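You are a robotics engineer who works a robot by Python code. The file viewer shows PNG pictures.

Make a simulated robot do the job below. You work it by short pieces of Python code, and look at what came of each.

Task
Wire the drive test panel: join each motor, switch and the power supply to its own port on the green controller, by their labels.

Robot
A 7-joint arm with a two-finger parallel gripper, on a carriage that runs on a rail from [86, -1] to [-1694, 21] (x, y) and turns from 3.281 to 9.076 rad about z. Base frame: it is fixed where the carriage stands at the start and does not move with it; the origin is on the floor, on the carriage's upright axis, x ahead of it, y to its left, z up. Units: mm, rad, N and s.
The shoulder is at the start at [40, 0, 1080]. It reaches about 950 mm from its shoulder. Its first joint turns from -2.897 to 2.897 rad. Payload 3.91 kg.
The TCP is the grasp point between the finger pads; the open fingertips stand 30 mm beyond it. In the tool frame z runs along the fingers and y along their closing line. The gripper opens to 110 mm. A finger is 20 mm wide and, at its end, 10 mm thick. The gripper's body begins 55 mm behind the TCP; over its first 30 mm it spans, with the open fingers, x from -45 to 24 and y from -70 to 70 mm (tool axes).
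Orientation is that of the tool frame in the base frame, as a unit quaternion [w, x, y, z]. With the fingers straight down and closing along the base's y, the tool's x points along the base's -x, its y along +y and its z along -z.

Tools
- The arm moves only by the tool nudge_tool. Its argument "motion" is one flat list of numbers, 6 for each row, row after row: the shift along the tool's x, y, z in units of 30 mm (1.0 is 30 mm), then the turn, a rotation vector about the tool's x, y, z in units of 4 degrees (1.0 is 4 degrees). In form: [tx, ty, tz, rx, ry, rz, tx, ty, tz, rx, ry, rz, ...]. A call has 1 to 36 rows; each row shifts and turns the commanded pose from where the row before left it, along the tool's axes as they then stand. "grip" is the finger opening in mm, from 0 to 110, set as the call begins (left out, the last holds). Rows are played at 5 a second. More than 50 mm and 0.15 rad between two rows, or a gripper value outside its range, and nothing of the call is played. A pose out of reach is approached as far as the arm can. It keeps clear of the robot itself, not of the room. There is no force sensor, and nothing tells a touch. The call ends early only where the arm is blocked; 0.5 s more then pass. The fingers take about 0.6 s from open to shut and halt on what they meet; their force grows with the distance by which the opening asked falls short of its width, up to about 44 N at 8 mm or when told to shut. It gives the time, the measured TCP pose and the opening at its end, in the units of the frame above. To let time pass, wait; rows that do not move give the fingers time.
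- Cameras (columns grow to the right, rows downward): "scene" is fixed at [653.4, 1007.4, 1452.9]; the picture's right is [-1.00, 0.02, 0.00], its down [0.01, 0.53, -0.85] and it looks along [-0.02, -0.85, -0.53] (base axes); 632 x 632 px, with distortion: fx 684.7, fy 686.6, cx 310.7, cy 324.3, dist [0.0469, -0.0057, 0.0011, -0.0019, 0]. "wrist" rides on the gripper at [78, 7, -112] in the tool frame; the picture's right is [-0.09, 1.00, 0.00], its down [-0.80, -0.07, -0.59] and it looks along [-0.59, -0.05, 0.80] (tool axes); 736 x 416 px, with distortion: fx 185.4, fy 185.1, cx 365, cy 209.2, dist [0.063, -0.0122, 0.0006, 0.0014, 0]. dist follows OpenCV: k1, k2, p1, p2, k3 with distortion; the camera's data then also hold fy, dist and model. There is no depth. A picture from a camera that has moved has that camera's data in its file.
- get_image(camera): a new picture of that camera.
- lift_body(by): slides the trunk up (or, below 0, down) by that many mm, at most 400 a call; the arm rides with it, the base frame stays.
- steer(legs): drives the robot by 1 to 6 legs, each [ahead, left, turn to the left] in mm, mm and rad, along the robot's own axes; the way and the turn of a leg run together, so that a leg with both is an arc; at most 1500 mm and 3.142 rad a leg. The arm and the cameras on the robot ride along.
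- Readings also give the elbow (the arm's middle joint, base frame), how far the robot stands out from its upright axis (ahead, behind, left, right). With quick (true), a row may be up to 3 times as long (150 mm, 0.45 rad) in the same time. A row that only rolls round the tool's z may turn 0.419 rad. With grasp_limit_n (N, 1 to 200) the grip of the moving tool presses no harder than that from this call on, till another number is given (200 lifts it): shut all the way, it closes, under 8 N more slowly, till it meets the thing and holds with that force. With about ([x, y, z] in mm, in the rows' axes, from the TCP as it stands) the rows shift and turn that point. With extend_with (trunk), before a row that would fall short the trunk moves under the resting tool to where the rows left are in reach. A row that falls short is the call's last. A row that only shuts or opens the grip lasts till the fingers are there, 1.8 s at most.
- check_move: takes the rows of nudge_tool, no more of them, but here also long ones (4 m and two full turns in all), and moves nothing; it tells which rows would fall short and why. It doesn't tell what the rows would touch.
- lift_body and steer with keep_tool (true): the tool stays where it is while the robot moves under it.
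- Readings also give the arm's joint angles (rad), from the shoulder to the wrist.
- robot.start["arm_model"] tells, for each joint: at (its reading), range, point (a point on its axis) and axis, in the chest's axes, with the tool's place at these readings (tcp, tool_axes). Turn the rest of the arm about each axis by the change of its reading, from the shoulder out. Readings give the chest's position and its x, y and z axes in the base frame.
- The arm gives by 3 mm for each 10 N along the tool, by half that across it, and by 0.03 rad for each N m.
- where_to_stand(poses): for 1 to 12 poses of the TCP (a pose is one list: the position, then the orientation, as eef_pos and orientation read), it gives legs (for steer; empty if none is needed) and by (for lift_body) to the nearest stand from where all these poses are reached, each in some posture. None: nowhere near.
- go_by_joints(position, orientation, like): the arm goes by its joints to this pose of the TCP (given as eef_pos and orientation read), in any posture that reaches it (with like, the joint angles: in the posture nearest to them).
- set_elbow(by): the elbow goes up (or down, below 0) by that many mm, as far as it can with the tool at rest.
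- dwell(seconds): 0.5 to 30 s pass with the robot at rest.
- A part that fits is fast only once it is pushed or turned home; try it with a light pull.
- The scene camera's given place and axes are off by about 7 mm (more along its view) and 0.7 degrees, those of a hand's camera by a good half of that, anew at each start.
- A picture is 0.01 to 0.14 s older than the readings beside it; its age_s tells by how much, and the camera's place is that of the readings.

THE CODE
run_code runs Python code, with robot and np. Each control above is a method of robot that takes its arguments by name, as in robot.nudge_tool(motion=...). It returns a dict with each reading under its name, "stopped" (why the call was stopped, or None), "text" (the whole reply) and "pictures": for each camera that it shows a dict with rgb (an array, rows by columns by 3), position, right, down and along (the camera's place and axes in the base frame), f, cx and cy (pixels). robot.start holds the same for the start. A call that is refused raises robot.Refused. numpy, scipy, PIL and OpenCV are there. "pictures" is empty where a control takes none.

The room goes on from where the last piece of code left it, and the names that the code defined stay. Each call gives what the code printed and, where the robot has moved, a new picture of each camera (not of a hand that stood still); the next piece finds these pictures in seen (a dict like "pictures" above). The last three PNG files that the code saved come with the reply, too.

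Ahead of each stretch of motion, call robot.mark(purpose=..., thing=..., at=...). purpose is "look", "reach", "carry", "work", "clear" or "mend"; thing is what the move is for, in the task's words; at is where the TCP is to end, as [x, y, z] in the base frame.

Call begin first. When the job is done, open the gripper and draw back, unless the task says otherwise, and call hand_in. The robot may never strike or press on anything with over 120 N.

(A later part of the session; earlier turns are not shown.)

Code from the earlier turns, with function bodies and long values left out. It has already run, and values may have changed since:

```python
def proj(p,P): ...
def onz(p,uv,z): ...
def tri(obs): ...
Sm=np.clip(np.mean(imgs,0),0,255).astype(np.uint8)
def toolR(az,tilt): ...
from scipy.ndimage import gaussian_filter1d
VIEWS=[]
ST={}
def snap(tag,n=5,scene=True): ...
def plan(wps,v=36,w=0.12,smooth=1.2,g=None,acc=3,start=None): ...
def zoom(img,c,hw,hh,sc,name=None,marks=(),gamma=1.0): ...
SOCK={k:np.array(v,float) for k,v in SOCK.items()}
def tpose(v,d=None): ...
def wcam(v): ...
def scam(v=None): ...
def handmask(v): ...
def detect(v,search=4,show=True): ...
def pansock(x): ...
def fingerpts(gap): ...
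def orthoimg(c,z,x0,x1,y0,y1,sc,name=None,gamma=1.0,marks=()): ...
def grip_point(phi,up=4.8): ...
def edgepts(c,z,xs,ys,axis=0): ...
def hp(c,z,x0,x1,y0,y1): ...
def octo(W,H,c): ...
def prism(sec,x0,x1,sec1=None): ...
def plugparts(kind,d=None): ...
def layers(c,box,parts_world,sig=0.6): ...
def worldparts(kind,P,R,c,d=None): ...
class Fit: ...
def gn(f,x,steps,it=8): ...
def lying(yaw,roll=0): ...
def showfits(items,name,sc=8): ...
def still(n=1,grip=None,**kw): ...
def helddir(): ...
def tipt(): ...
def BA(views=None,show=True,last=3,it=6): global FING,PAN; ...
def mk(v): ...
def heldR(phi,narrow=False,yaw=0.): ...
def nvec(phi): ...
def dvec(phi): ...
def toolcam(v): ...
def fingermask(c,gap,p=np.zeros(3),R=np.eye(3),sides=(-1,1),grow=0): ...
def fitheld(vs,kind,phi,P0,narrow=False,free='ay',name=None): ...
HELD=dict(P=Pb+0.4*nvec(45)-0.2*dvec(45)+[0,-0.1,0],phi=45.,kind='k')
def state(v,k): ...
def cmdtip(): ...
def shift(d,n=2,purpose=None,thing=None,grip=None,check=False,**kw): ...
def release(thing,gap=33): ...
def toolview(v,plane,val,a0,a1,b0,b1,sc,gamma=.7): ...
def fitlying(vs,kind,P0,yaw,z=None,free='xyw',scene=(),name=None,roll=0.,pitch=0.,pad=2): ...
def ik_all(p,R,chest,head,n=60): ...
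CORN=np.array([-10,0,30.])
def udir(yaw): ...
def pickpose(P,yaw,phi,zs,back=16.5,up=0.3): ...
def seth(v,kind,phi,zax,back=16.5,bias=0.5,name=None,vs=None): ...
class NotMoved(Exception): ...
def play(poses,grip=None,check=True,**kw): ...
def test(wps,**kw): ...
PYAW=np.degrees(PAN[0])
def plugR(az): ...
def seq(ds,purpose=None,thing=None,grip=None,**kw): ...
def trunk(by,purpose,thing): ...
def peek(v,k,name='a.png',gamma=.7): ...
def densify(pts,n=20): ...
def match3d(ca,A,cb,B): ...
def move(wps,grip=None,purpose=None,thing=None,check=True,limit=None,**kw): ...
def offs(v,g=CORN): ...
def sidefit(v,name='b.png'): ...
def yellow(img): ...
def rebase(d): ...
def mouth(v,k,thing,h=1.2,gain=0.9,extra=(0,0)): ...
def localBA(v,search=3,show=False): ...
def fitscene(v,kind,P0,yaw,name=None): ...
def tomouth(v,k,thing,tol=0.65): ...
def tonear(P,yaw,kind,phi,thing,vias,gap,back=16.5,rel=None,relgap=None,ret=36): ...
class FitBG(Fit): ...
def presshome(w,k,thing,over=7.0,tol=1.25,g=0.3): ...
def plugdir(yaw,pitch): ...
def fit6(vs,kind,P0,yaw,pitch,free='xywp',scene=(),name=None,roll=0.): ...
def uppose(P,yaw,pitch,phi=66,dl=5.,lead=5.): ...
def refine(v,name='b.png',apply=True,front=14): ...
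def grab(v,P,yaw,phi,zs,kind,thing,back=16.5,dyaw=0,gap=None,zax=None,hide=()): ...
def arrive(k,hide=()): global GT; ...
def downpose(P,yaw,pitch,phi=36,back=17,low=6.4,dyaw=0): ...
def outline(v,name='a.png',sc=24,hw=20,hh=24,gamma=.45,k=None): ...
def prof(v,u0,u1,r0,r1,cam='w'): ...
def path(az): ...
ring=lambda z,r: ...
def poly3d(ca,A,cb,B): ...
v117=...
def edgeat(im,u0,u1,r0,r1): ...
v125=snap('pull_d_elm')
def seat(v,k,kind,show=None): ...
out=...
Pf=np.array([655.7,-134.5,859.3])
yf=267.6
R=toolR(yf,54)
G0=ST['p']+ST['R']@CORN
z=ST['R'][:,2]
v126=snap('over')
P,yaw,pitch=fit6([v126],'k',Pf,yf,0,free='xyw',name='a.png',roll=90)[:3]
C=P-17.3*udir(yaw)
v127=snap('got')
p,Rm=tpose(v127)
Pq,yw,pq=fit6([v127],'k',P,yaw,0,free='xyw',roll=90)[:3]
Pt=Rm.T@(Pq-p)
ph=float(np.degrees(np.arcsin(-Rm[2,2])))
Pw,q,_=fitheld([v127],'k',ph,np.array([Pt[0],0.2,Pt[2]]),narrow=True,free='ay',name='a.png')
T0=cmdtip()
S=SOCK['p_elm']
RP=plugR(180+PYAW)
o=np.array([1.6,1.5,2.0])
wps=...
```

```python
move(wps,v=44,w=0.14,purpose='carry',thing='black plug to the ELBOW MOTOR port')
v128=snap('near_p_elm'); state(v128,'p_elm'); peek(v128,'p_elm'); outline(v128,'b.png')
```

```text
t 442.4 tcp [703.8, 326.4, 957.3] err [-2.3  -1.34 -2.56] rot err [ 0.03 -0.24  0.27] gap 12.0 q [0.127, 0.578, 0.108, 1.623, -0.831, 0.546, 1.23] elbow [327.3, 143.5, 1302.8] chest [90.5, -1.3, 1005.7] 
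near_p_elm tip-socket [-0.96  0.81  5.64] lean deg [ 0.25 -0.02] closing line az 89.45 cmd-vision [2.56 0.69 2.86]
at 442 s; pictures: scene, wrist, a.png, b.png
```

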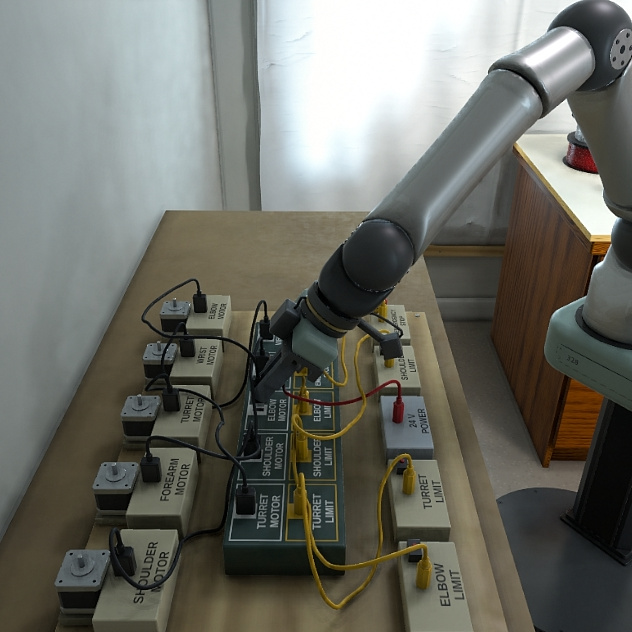

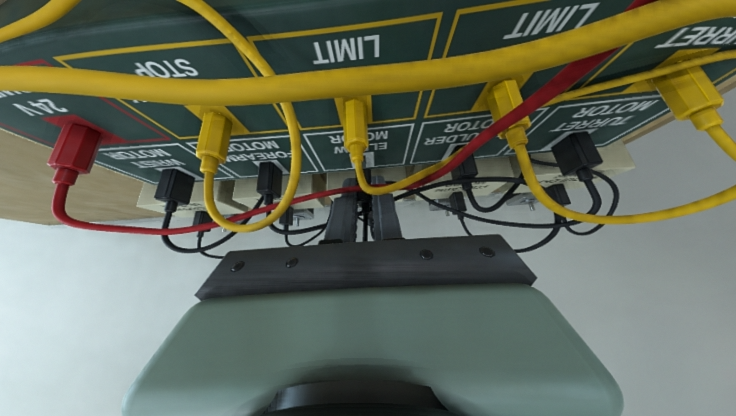

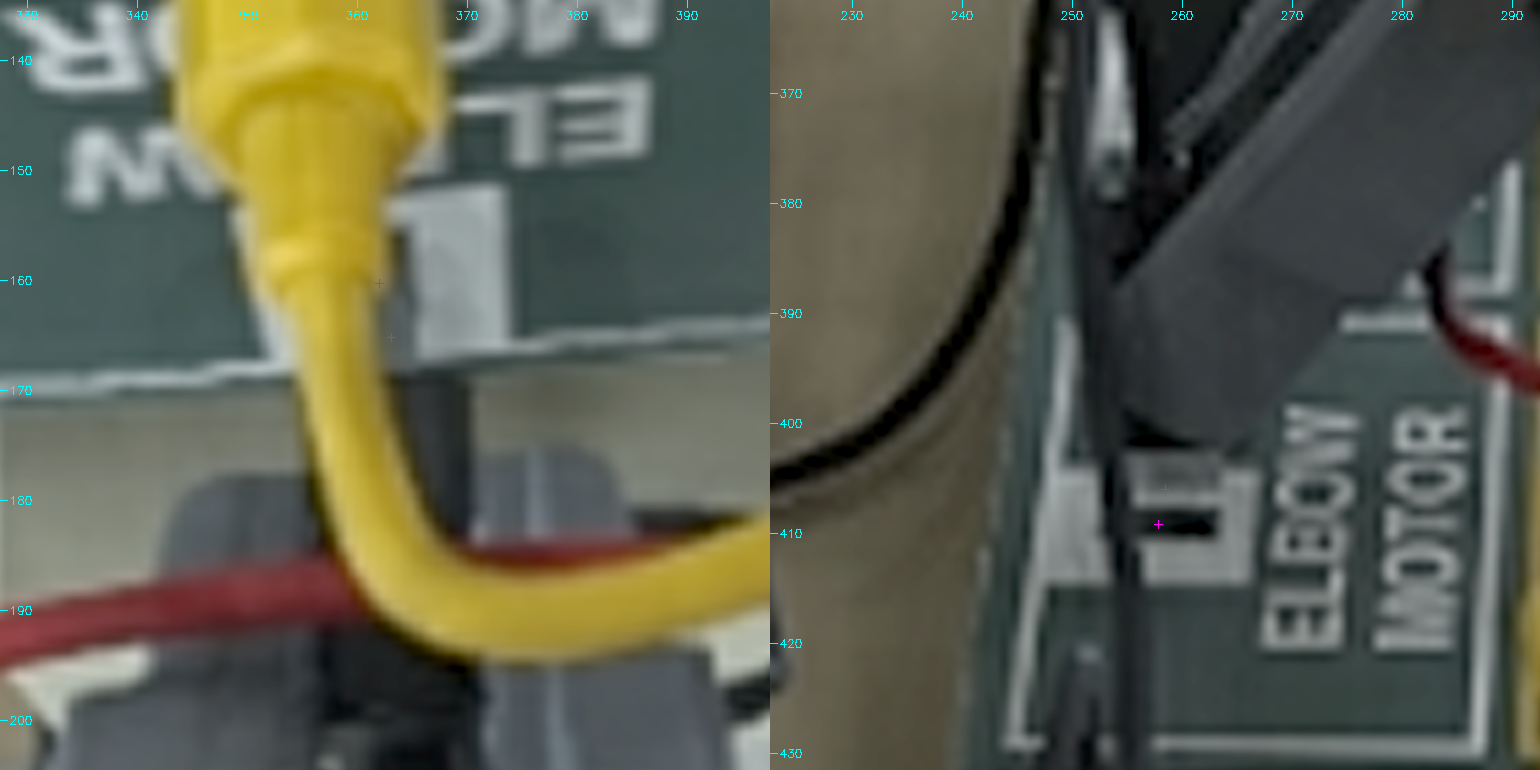

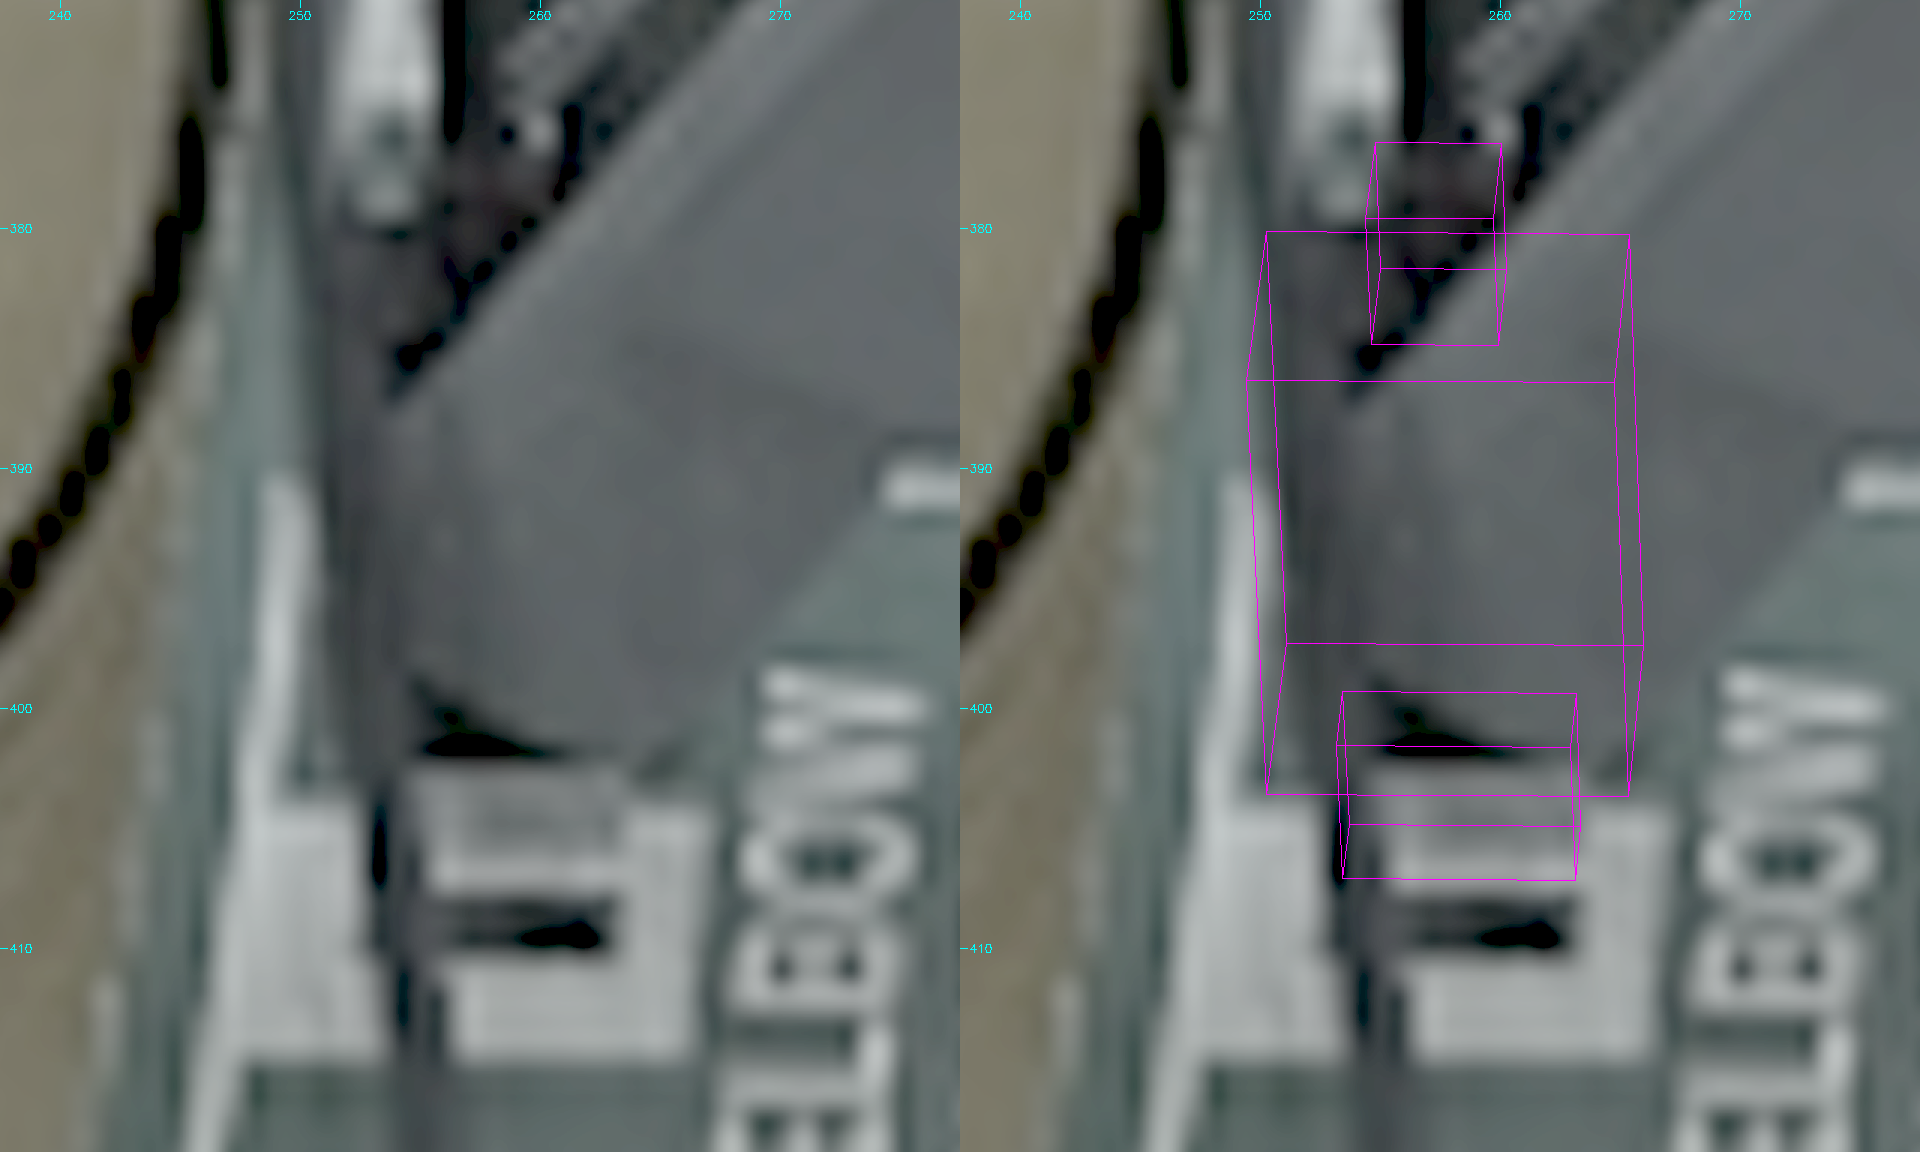

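```python
shift(np.array([0.55,-0.35,-5.0]),2,'carry','black plug to the ELBOW MOTOR port')
v129=snap('mouth_p_elm'); state(v129,'p_elm'); peek(v129,'p_elm'); outline(v129,'b.png')
```

```text
t 443.1 tcp [704.1, 326.8, 951.5] err [-2.55 -0.59 -3.36] rot err [ 0.03 -0.24  0.27] gap 12.0 q [0.122, 0.586, 0.099, 1.627, -0.84, 0.534, 1.241] elbow [332.3, 144.9, 1298.4] chest [90.4, -1.3, 1005.7] 
mouth_p_elm tip-socket [-0.59  0.61 -0.09] lean deg [0.26 0.03] closing line az 89.56 cmd-vision [2.74 0.54 3.59]
at 443 s; pictures: scene, wrist, a.png, b.png
```

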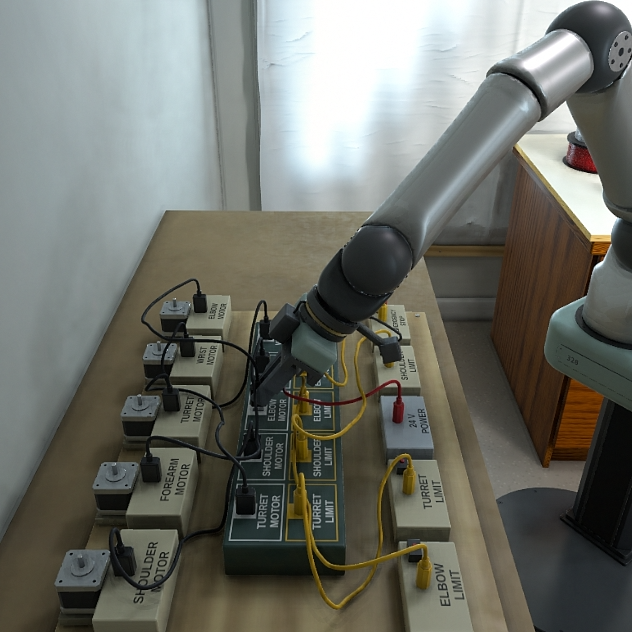

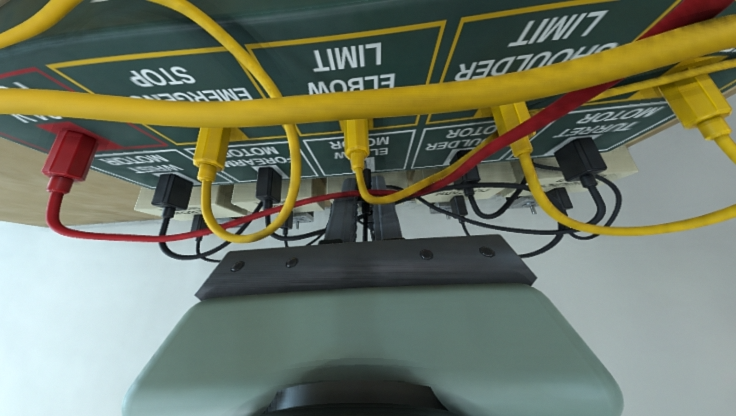

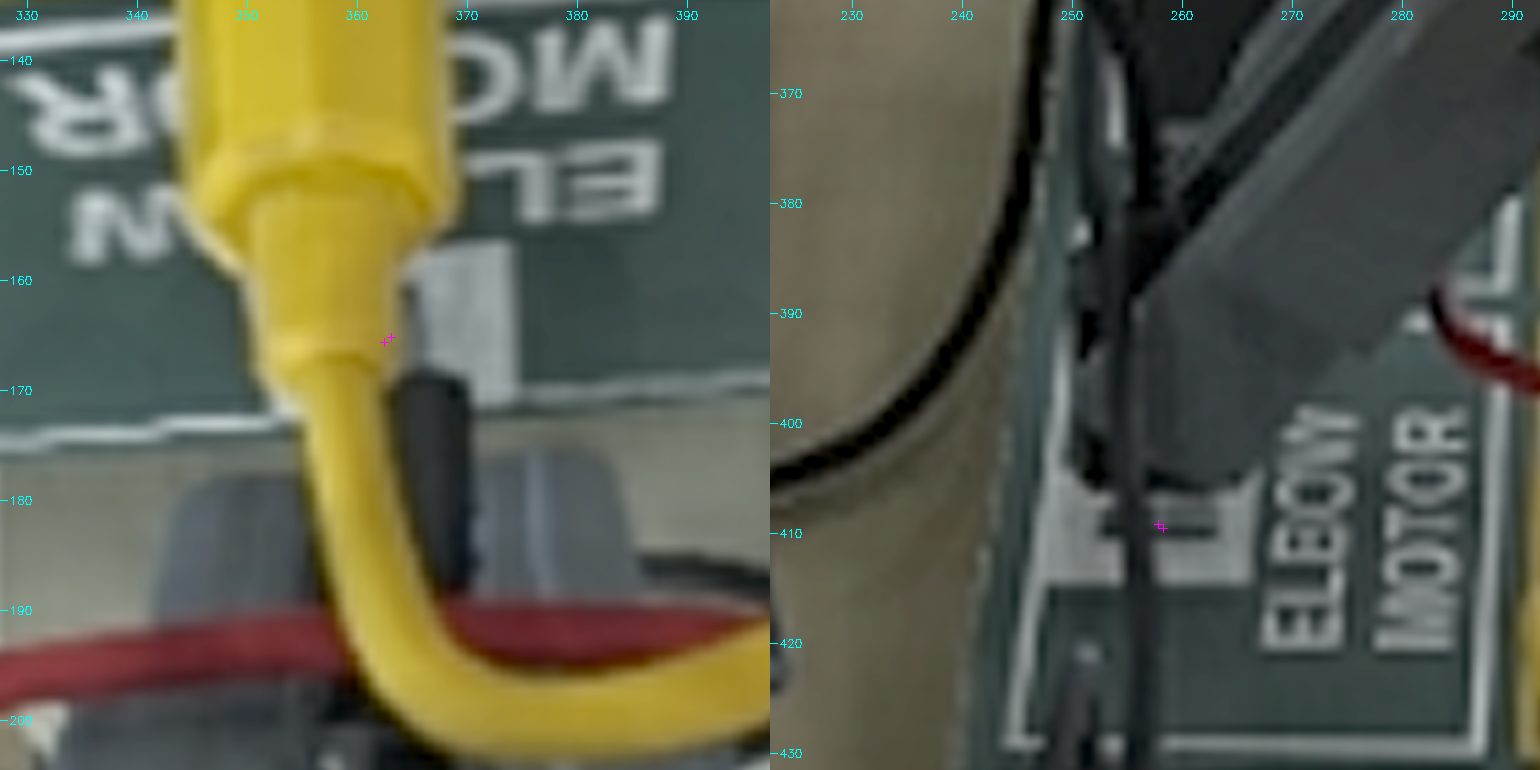

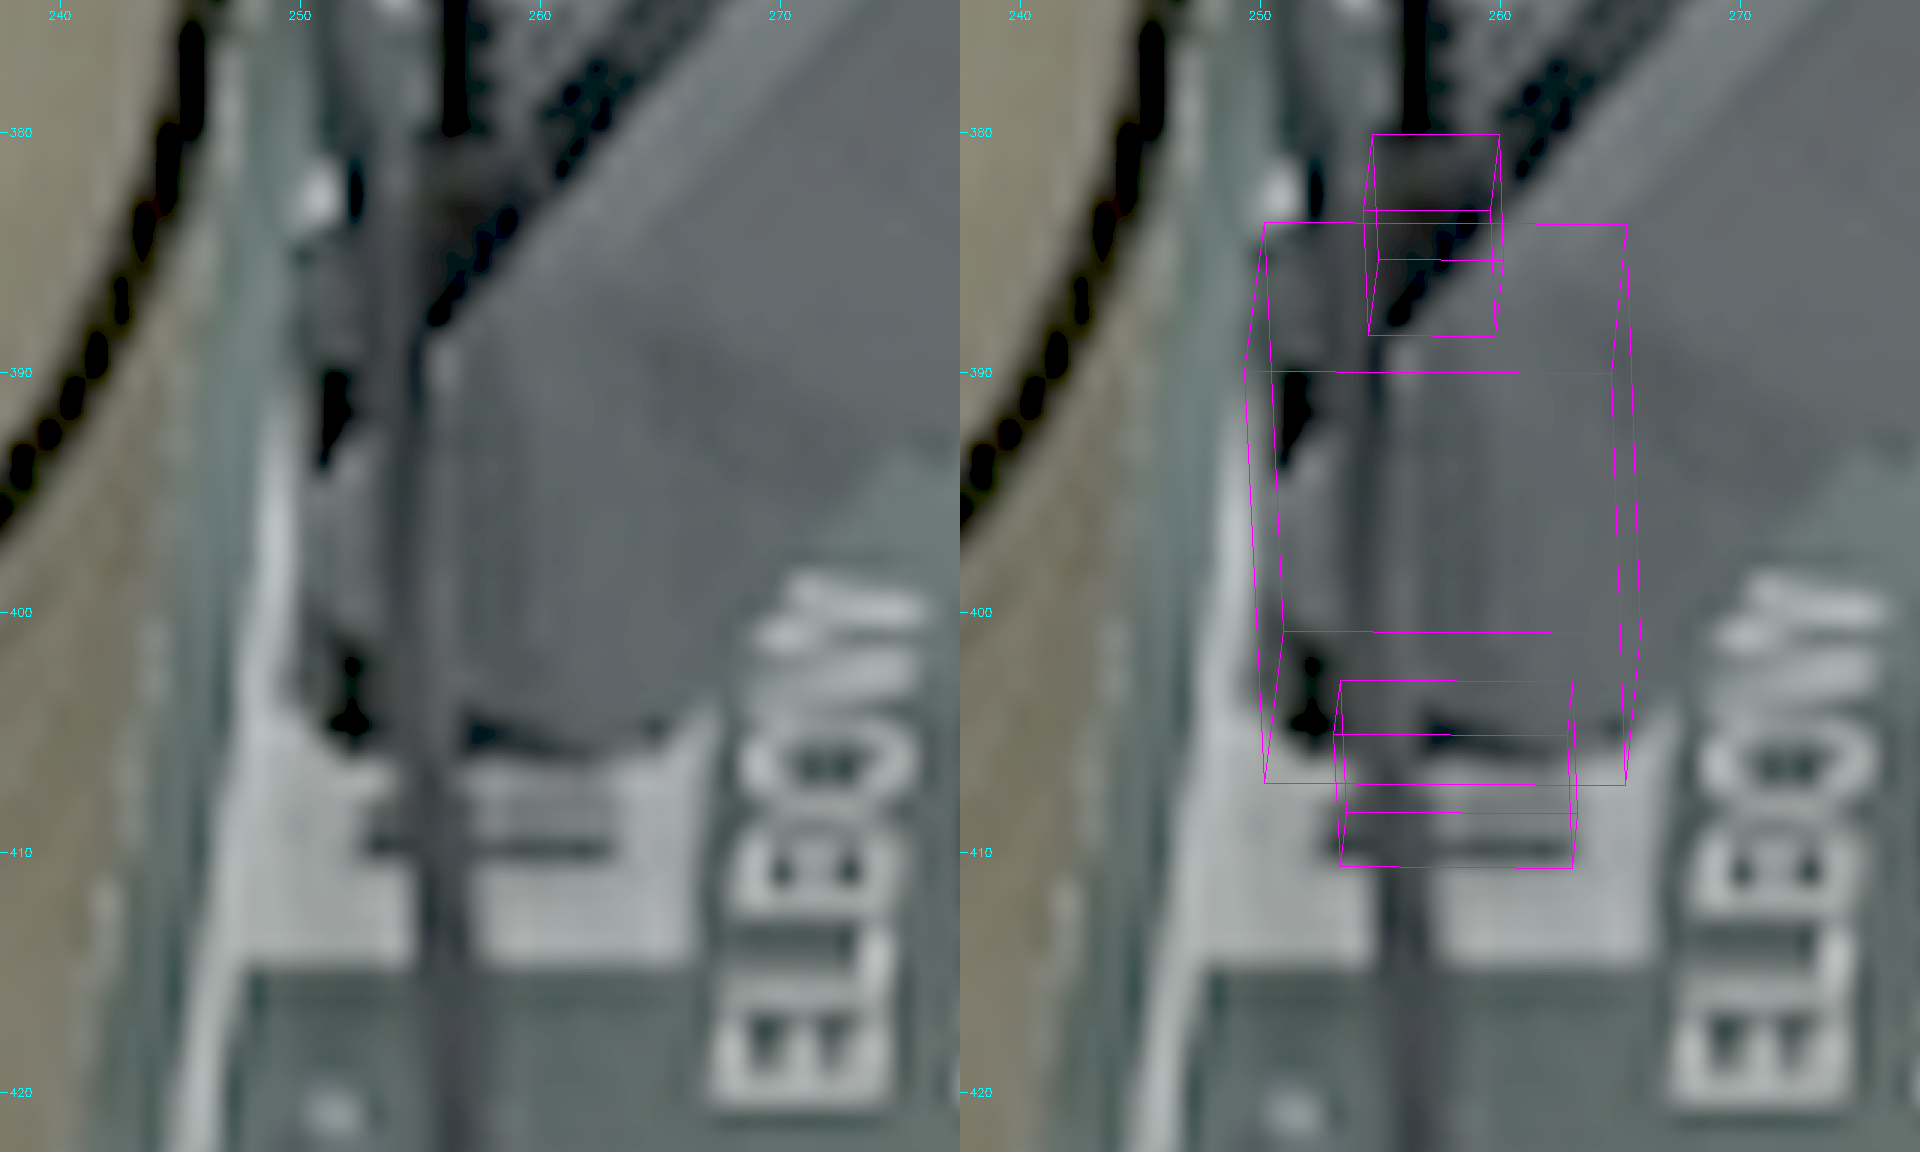

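```python
seq([(0.55,-0.7,-0.5),(0,0,-2),(0,0,-2.2),(0,0,-2.3)],'work','press the black plug in the ELBOW MOTOR port home')
v130=snap('half_p_elm'); e=state(v130,'p_elm')
if e[2]<-2.0:
    seq([(0,0,-2.6)]*4+[(0,0,0)]+[(0,0,3.0)]*3+[(0,0,0)],'work','press the black plug in the ELBOW MOTOR port home and pull lightly')
    v130=snap('pull_p_elm'); state(v130,'p_elm')
peek(v130,'p_elm'); outline(v130,'b.png')
S=SOCK['p_elm']; print(proj(scam(v130),[S+[0,6.35,0]]),edgeat(v130['s'],259,263,408,416))
```

```text
t 444.1 tcp [706.0, 325.6, 950.1] err [-1.2  -1.09  2.24] rot err [ 0.06 -0.5   0.16] gap 12.0 q [0.113, 0.592, 0.087, 1.63, -0.852, 0.524, 1.258] elbow [331.5, 146.7, 1301.7] chest [89.8, -0.7, 1006.0] 
half_p_elm tip-socket [ 1.26 -0.67 -2.27] lean deg [ 0.59 -0.  ] closing line az 89.46 cmd-vision [ 1.44  1.12 -1.23]
t 446.0 tcp [704.5, 326.0, 941.5] err [-2.7  -0.69 -4.96] rot err [ 0.03 -0.02  0.27] gap 12.0 q [0.113, 0.599, 0.086, 1.63, -0.846, 0.518, 1.255] elbow [332.4, 148.1, 1296.4] chest [90.3, -0.4, 1005.6] 
pull_p_elm tip-socket [ 0.16 -0.57 -9.89] lean deg [ 0.17 -0.11] closing line az 89.45 cmd-vision [2.54 1.02 4.99]
[[257.54 412.35]] [24.0, 23.0, 22.0, 14.0, 44.0, 88.0, 78.0, 27.0]
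at 446 s; pictures: scene, wrist, a.png, b.png
```

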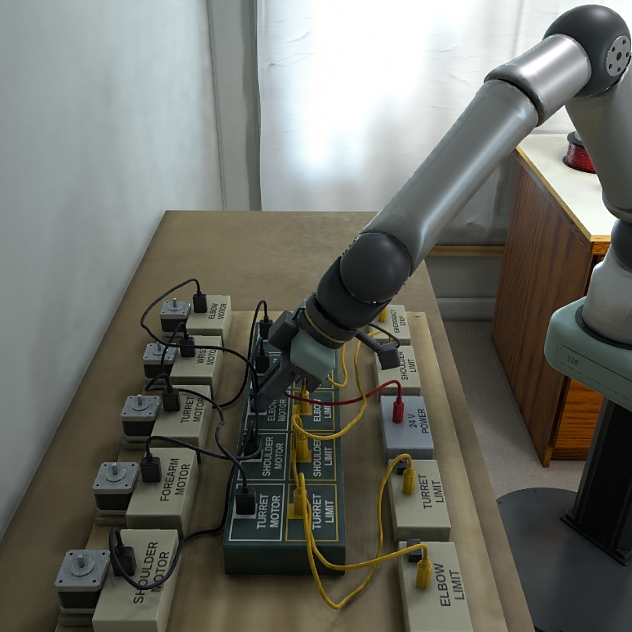

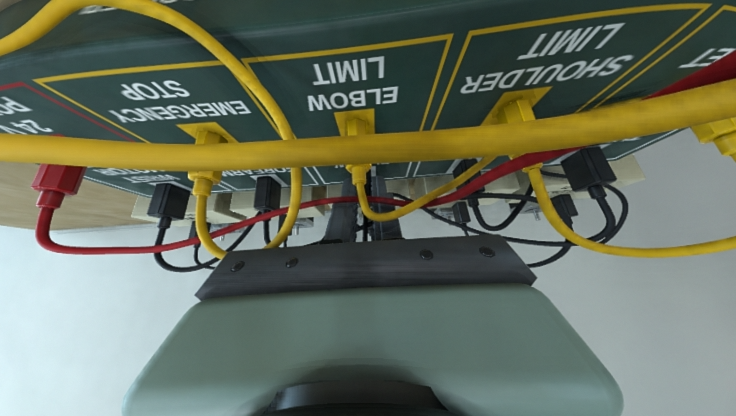

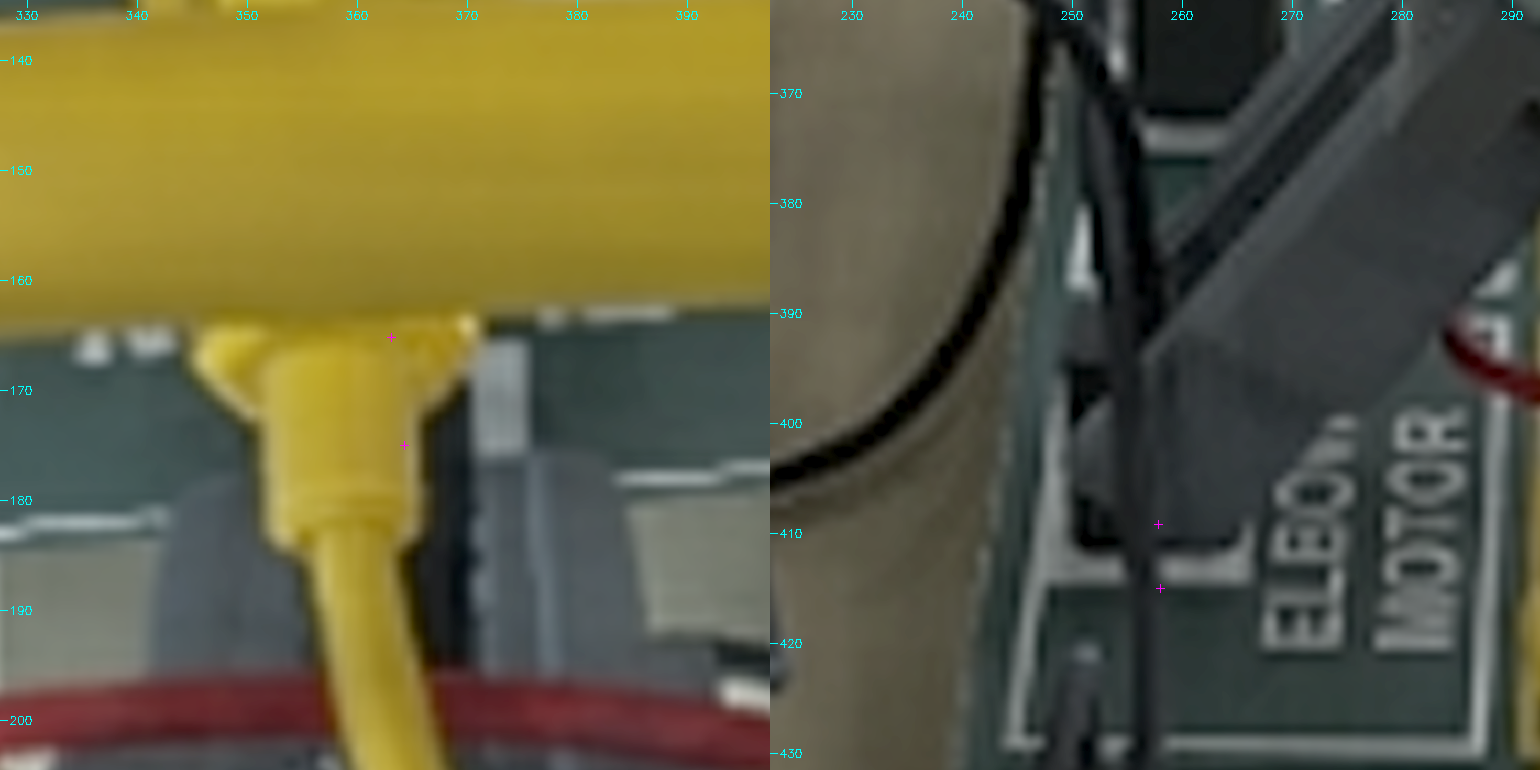

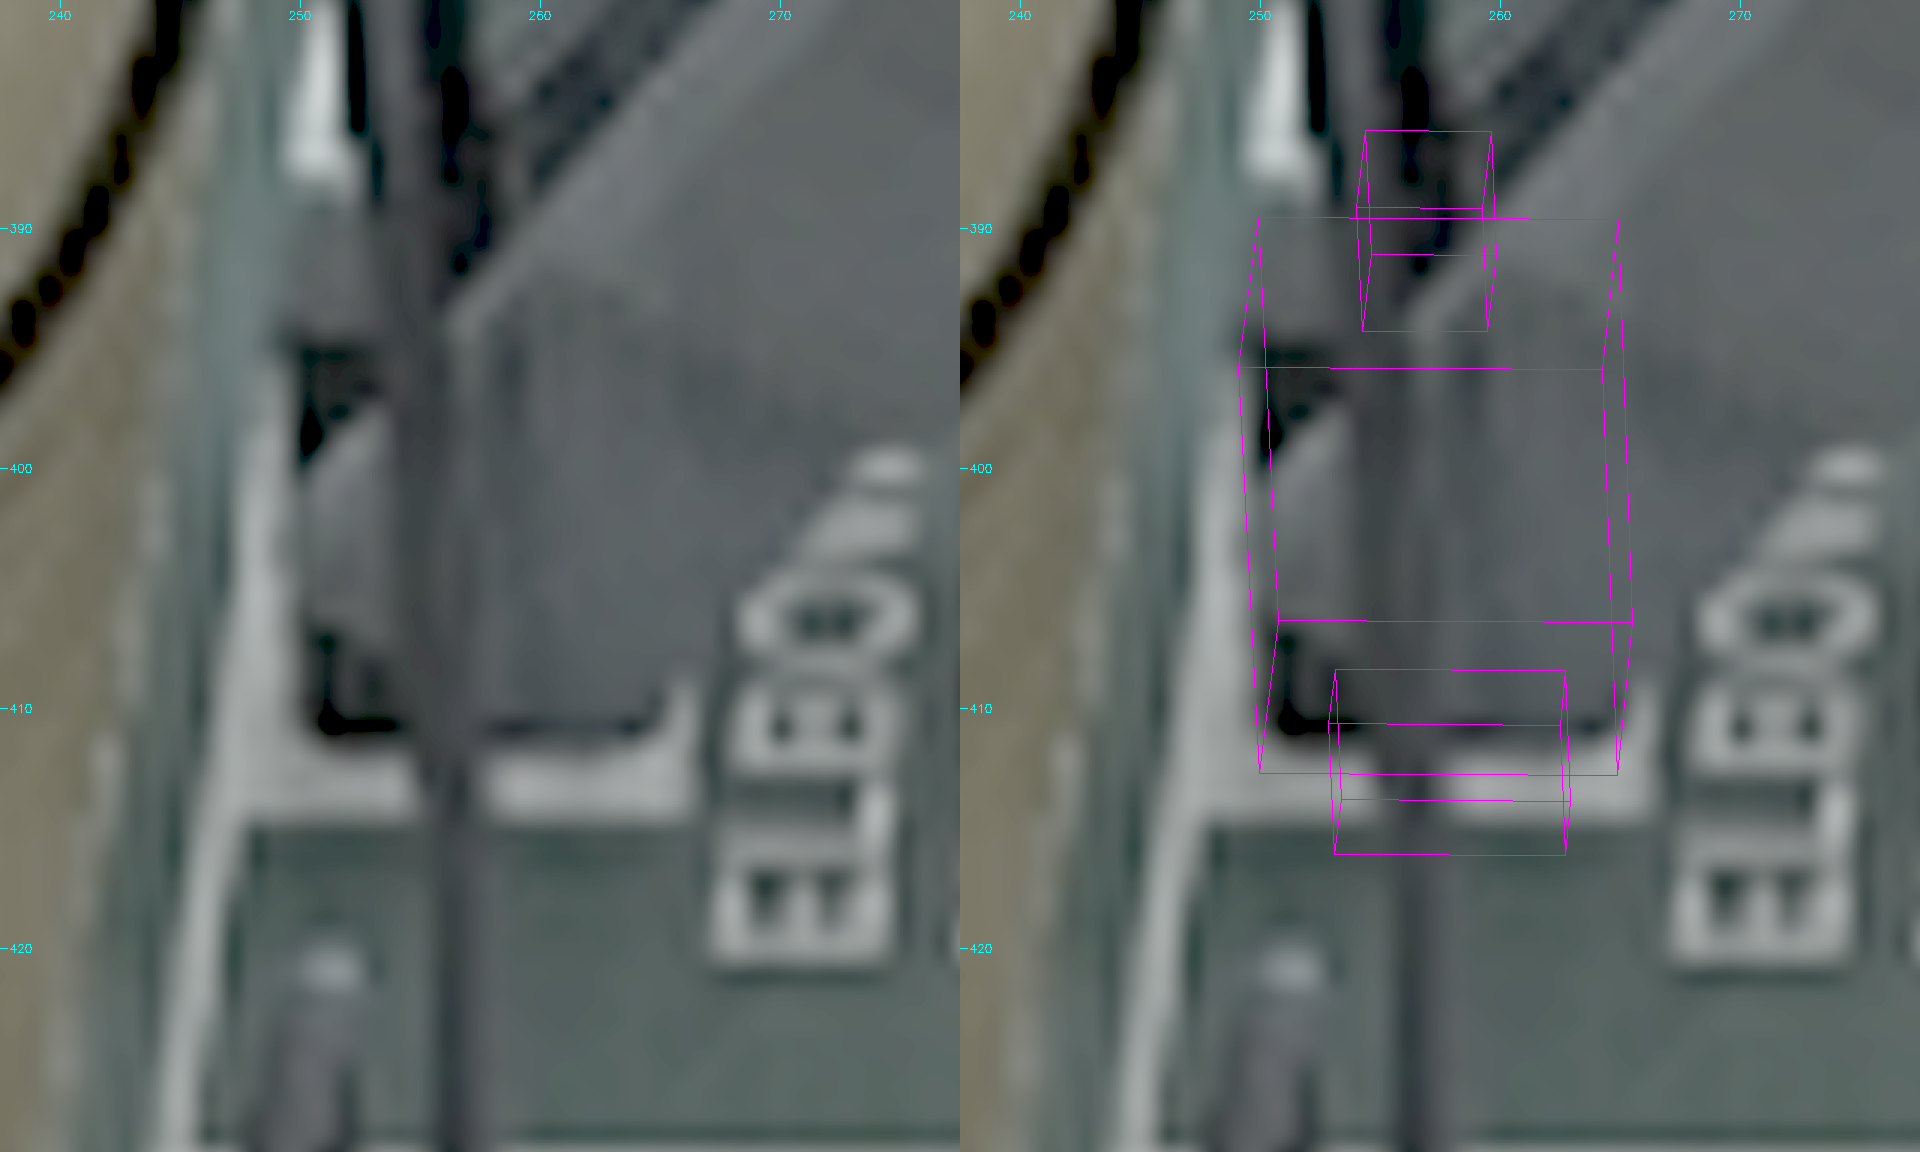

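```python
import inspect
print(ST, CORN, PYAW)
print({k:np.round(v,1) for k,v in SOCK.items()})
from PIL import Image
Image.fromarray(seen['scene']['rgb']).resize((1264,1264),Image.LANCZOS).save('/tmp/sc.png')
Image.fromarray(seen['wrist']['rgb']).resize((1472,832),Image.LANCZOS).save('/tmp/wr.png')
```

```text
{'r': {'stopped': None, 'text': "time: 446.0\neef_pos: [704.5, 326.0, 941.5]\norientation: [0.309, 0.004, 0.951, -0.001]\nfinger_gap: 12.0\njoint angles: [0.113, 0.599, 0.086, 1.63, -0.846, 0.518, 1.255]\nelbow: [332.4, 148.1, 1296.4]\njoints allow a turn about the tool's z of: [3.142, -4.538]\ntrunk travel left (down, up): [-451.0, 139.0]\nrobot x, y, heading: [90.7, -0.9, 0.636]\nstands out: [719.0, 1662.0, 1295.0, 218.0]\nchest position: [90.3, -0.4, 1005.6]\nchest axes: [[0.8056, 0.5925, -0.0003], [-0.5925, 0.8056, 0.0], [0.0002, 0.0002, 1.0]]", 'time': 446.0, 'eef_pos': [704.5, 326.0, 941.5], 'orientation': [0.309, 0.004, 0.951, -0.001], 'finger_gap': 12.0, 'joint angles': [0.113, 0.599, 0.086, 1.63, -0.846, 0.518, 1.255], 'elbow': [332.4, 148.1, 1296.4], "joints allow a turn about the tool's z of": [3.142, -4.538], 'trunk travel left (down, up)': [-451.0, 139.0], 'robot x, y, heading': [90.7, -0.9, 0.636], 'stands out': [719.0, 1662.0, 1295.0, 218.0], 'chest position': [90.3, -0.4, 1005.6], 'chest axes': [[0.8056, 0.5925, -0.0003], [-0.5925, 0.8056, 0.0], [0.0002, 0.0002, 1.0]]}, 'p': array([707.2 , 326.69, 946.46]), 'R': array([[-0.81,  0.01,  0.59],
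       [ 0.01,  1.  , -0.01],
       [-0.59,  0.  , -0.81]])} [-10.   0.  30.] -0.7375938401145253
{'d_estop': array([541.7,  84.6, 890.3]), 'd_shl': array([543.3, 206.6, 890.3]), 'd_24v': array([545. , 328.5, 890.3]), 'd_tul': array([546.6, 450.5, 890.3]), 'd_ell': array([548.2, 572.4, 890.3]), 'p_24v': array([662.7, 159.1, 906.3]), 'p_estop': array([663.8, 243. , 906.3]), 'p_ell': array([665. , 327. , 906.3]), 'p_shl': array([666.1, 411. , 906.3]), 'p_tul': array([667.2, 495. , 906.3]), 'p_wrm': array([719.7, 158.4, 906.3]), 'p_fom': array([720.8, 242.3, 906.3]), 'p_elm': array([721.9, 326.3, 906.3]), 'p_shm': array([723.1, 410.3, 906.3]), 'p_tum': array([724.2, 494.3, 906.3]), 'd_elm': array([826.8,  81. , 906.3]), 'd_wrm': array([828.4, 203. , 906.3]), 'd_tum': array([830. , 325. , 906.3]), 'd_fom': array([831.7, 446.9, 906.3]), 'd_shm': array([833.3, 568.9, 906.3])}
at 446 s; pictures: sc.png, wr.png
```

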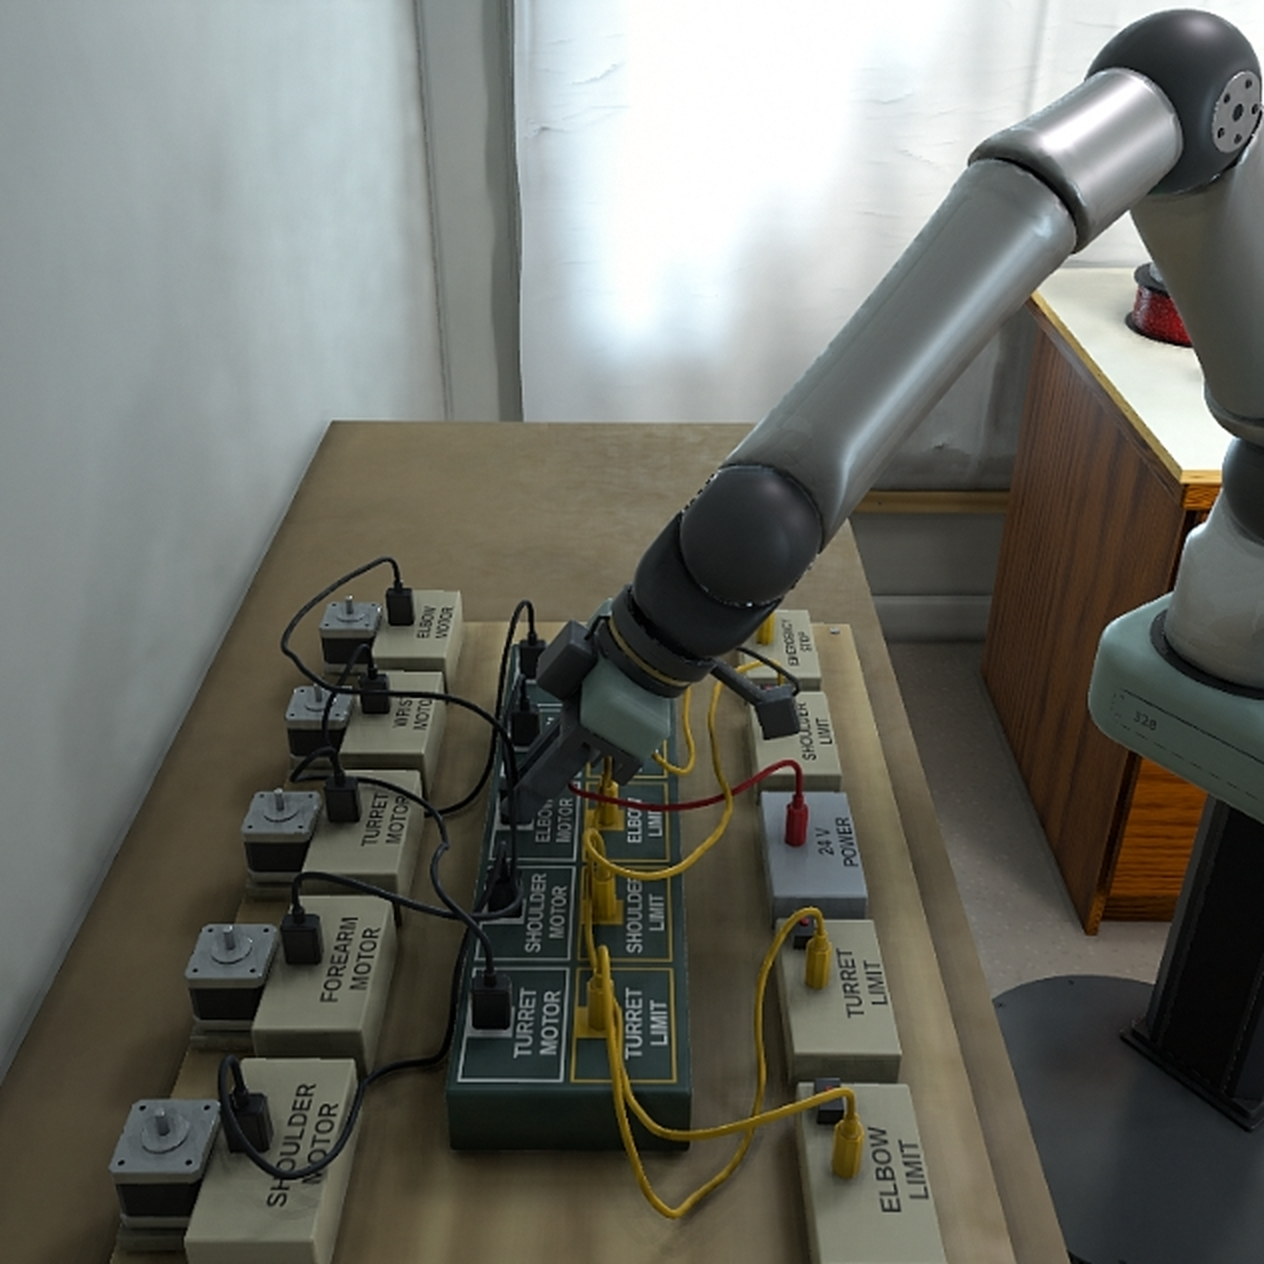

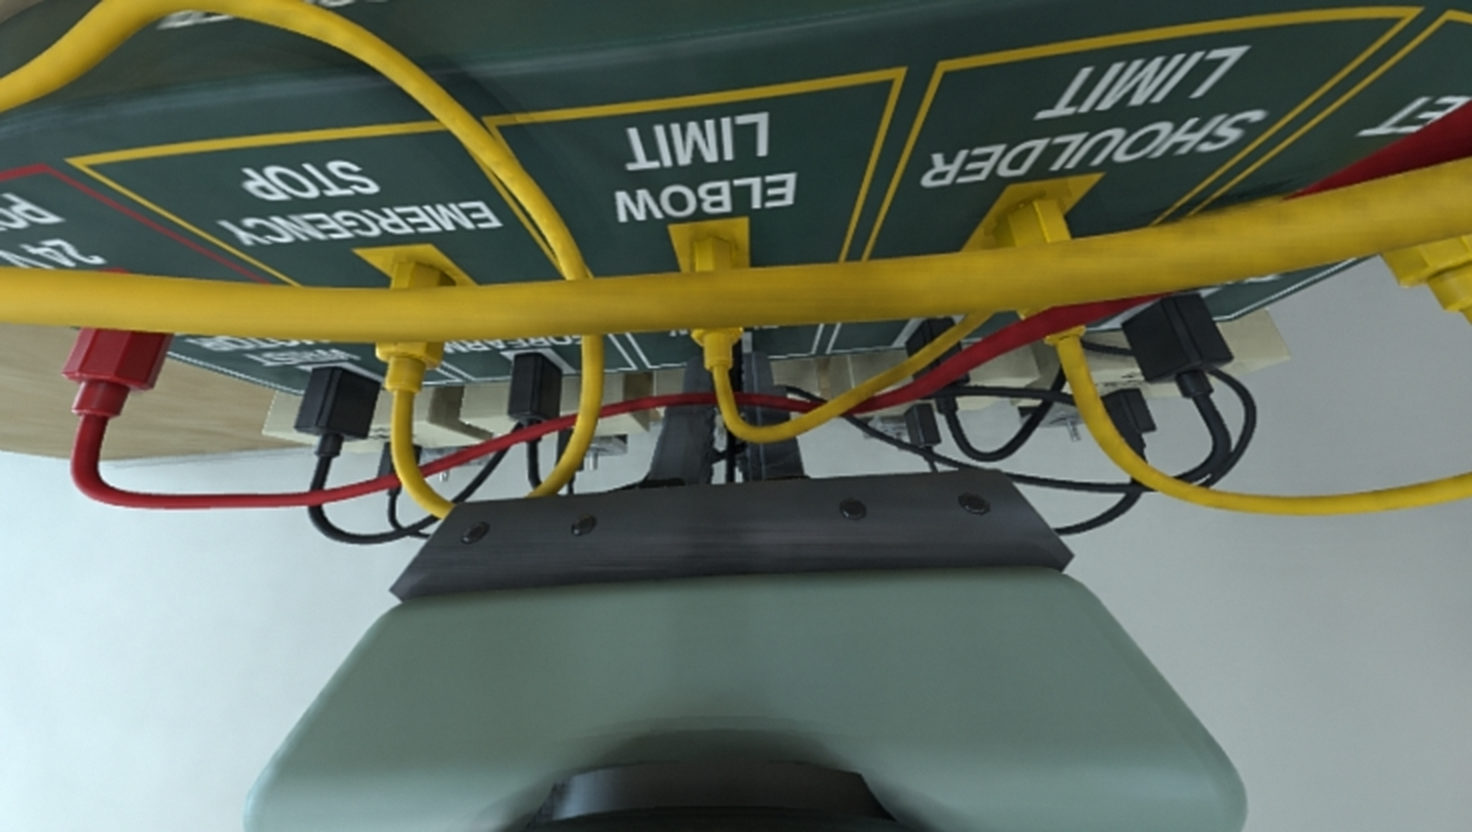

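```python
v=VIEWS[-1]; cs=scam(v)
S=SOCK['d_tum']
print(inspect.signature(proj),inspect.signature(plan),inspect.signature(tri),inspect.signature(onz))
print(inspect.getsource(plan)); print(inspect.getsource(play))
m=[proj(cs,S+np.array(d,float)) for d in [(0,0,0),(0,0,30),(0,0,60)]]
print(m)
zoom(v['s'],(190,395),70,70,8,'/tmp/a.png',marks=[np.ravel(x) for x in m],gamma=0.7)
print([(i,x['tag'],np.round(x['p'])) for i,x in enumerate(VIEWS)][-16:])
```

```text
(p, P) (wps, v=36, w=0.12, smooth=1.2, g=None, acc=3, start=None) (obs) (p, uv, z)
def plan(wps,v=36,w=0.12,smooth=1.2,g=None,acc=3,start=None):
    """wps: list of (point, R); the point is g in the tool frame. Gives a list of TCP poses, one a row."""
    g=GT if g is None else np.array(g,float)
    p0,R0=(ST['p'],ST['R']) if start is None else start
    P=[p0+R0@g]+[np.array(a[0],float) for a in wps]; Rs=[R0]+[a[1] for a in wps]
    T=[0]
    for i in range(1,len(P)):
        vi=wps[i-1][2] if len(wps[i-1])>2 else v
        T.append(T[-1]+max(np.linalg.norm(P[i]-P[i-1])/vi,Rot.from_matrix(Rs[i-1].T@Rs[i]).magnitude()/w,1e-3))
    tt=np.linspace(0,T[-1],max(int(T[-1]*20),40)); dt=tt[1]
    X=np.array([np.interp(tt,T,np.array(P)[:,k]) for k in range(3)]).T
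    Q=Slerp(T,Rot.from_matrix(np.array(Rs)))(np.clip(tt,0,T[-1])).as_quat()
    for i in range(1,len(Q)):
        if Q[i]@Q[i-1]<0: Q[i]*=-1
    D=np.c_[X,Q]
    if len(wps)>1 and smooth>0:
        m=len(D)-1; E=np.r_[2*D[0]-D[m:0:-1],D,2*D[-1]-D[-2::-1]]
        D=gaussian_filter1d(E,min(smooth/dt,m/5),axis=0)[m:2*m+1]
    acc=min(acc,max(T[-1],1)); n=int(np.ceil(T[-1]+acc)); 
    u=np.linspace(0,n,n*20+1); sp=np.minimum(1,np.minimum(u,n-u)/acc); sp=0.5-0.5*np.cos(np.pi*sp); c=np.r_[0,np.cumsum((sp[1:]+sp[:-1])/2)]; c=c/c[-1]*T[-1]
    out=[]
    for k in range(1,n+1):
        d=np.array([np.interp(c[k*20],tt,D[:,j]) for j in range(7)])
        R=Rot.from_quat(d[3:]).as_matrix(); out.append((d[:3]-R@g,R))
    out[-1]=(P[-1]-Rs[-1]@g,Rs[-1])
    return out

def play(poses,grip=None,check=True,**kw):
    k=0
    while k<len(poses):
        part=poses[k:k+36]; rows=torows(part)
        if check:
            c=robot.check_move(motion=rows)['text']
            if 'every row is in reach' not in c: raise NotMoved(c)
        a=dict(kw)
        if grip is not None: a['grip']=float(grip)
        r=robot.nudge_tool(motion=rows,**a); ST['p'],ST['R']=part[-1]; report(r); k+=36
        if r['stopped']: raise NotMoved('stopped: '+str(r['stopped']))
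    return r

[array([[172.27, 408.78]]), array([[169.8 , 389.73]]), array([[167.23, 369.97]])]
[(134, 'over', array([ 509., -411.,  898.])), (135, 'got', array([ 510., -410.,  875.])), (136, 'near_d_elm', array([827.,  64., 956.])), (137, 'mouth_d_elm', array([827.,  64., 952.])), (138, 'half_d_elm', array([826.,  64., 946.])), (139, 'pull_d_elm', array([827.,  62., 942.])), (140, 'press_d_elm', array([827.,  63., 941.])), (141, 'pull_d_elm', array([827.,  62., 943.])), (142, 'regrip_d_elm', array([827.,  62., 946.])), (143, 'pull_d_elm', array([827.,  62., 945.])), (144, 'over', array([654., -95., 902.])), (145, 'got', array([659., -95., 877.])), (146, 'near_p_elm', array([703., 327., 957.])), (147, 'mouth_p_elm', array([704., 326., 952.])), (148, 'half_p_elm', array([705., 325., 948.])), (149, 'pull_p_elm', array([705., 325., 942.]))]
at 446 s; pictures: a.png
```

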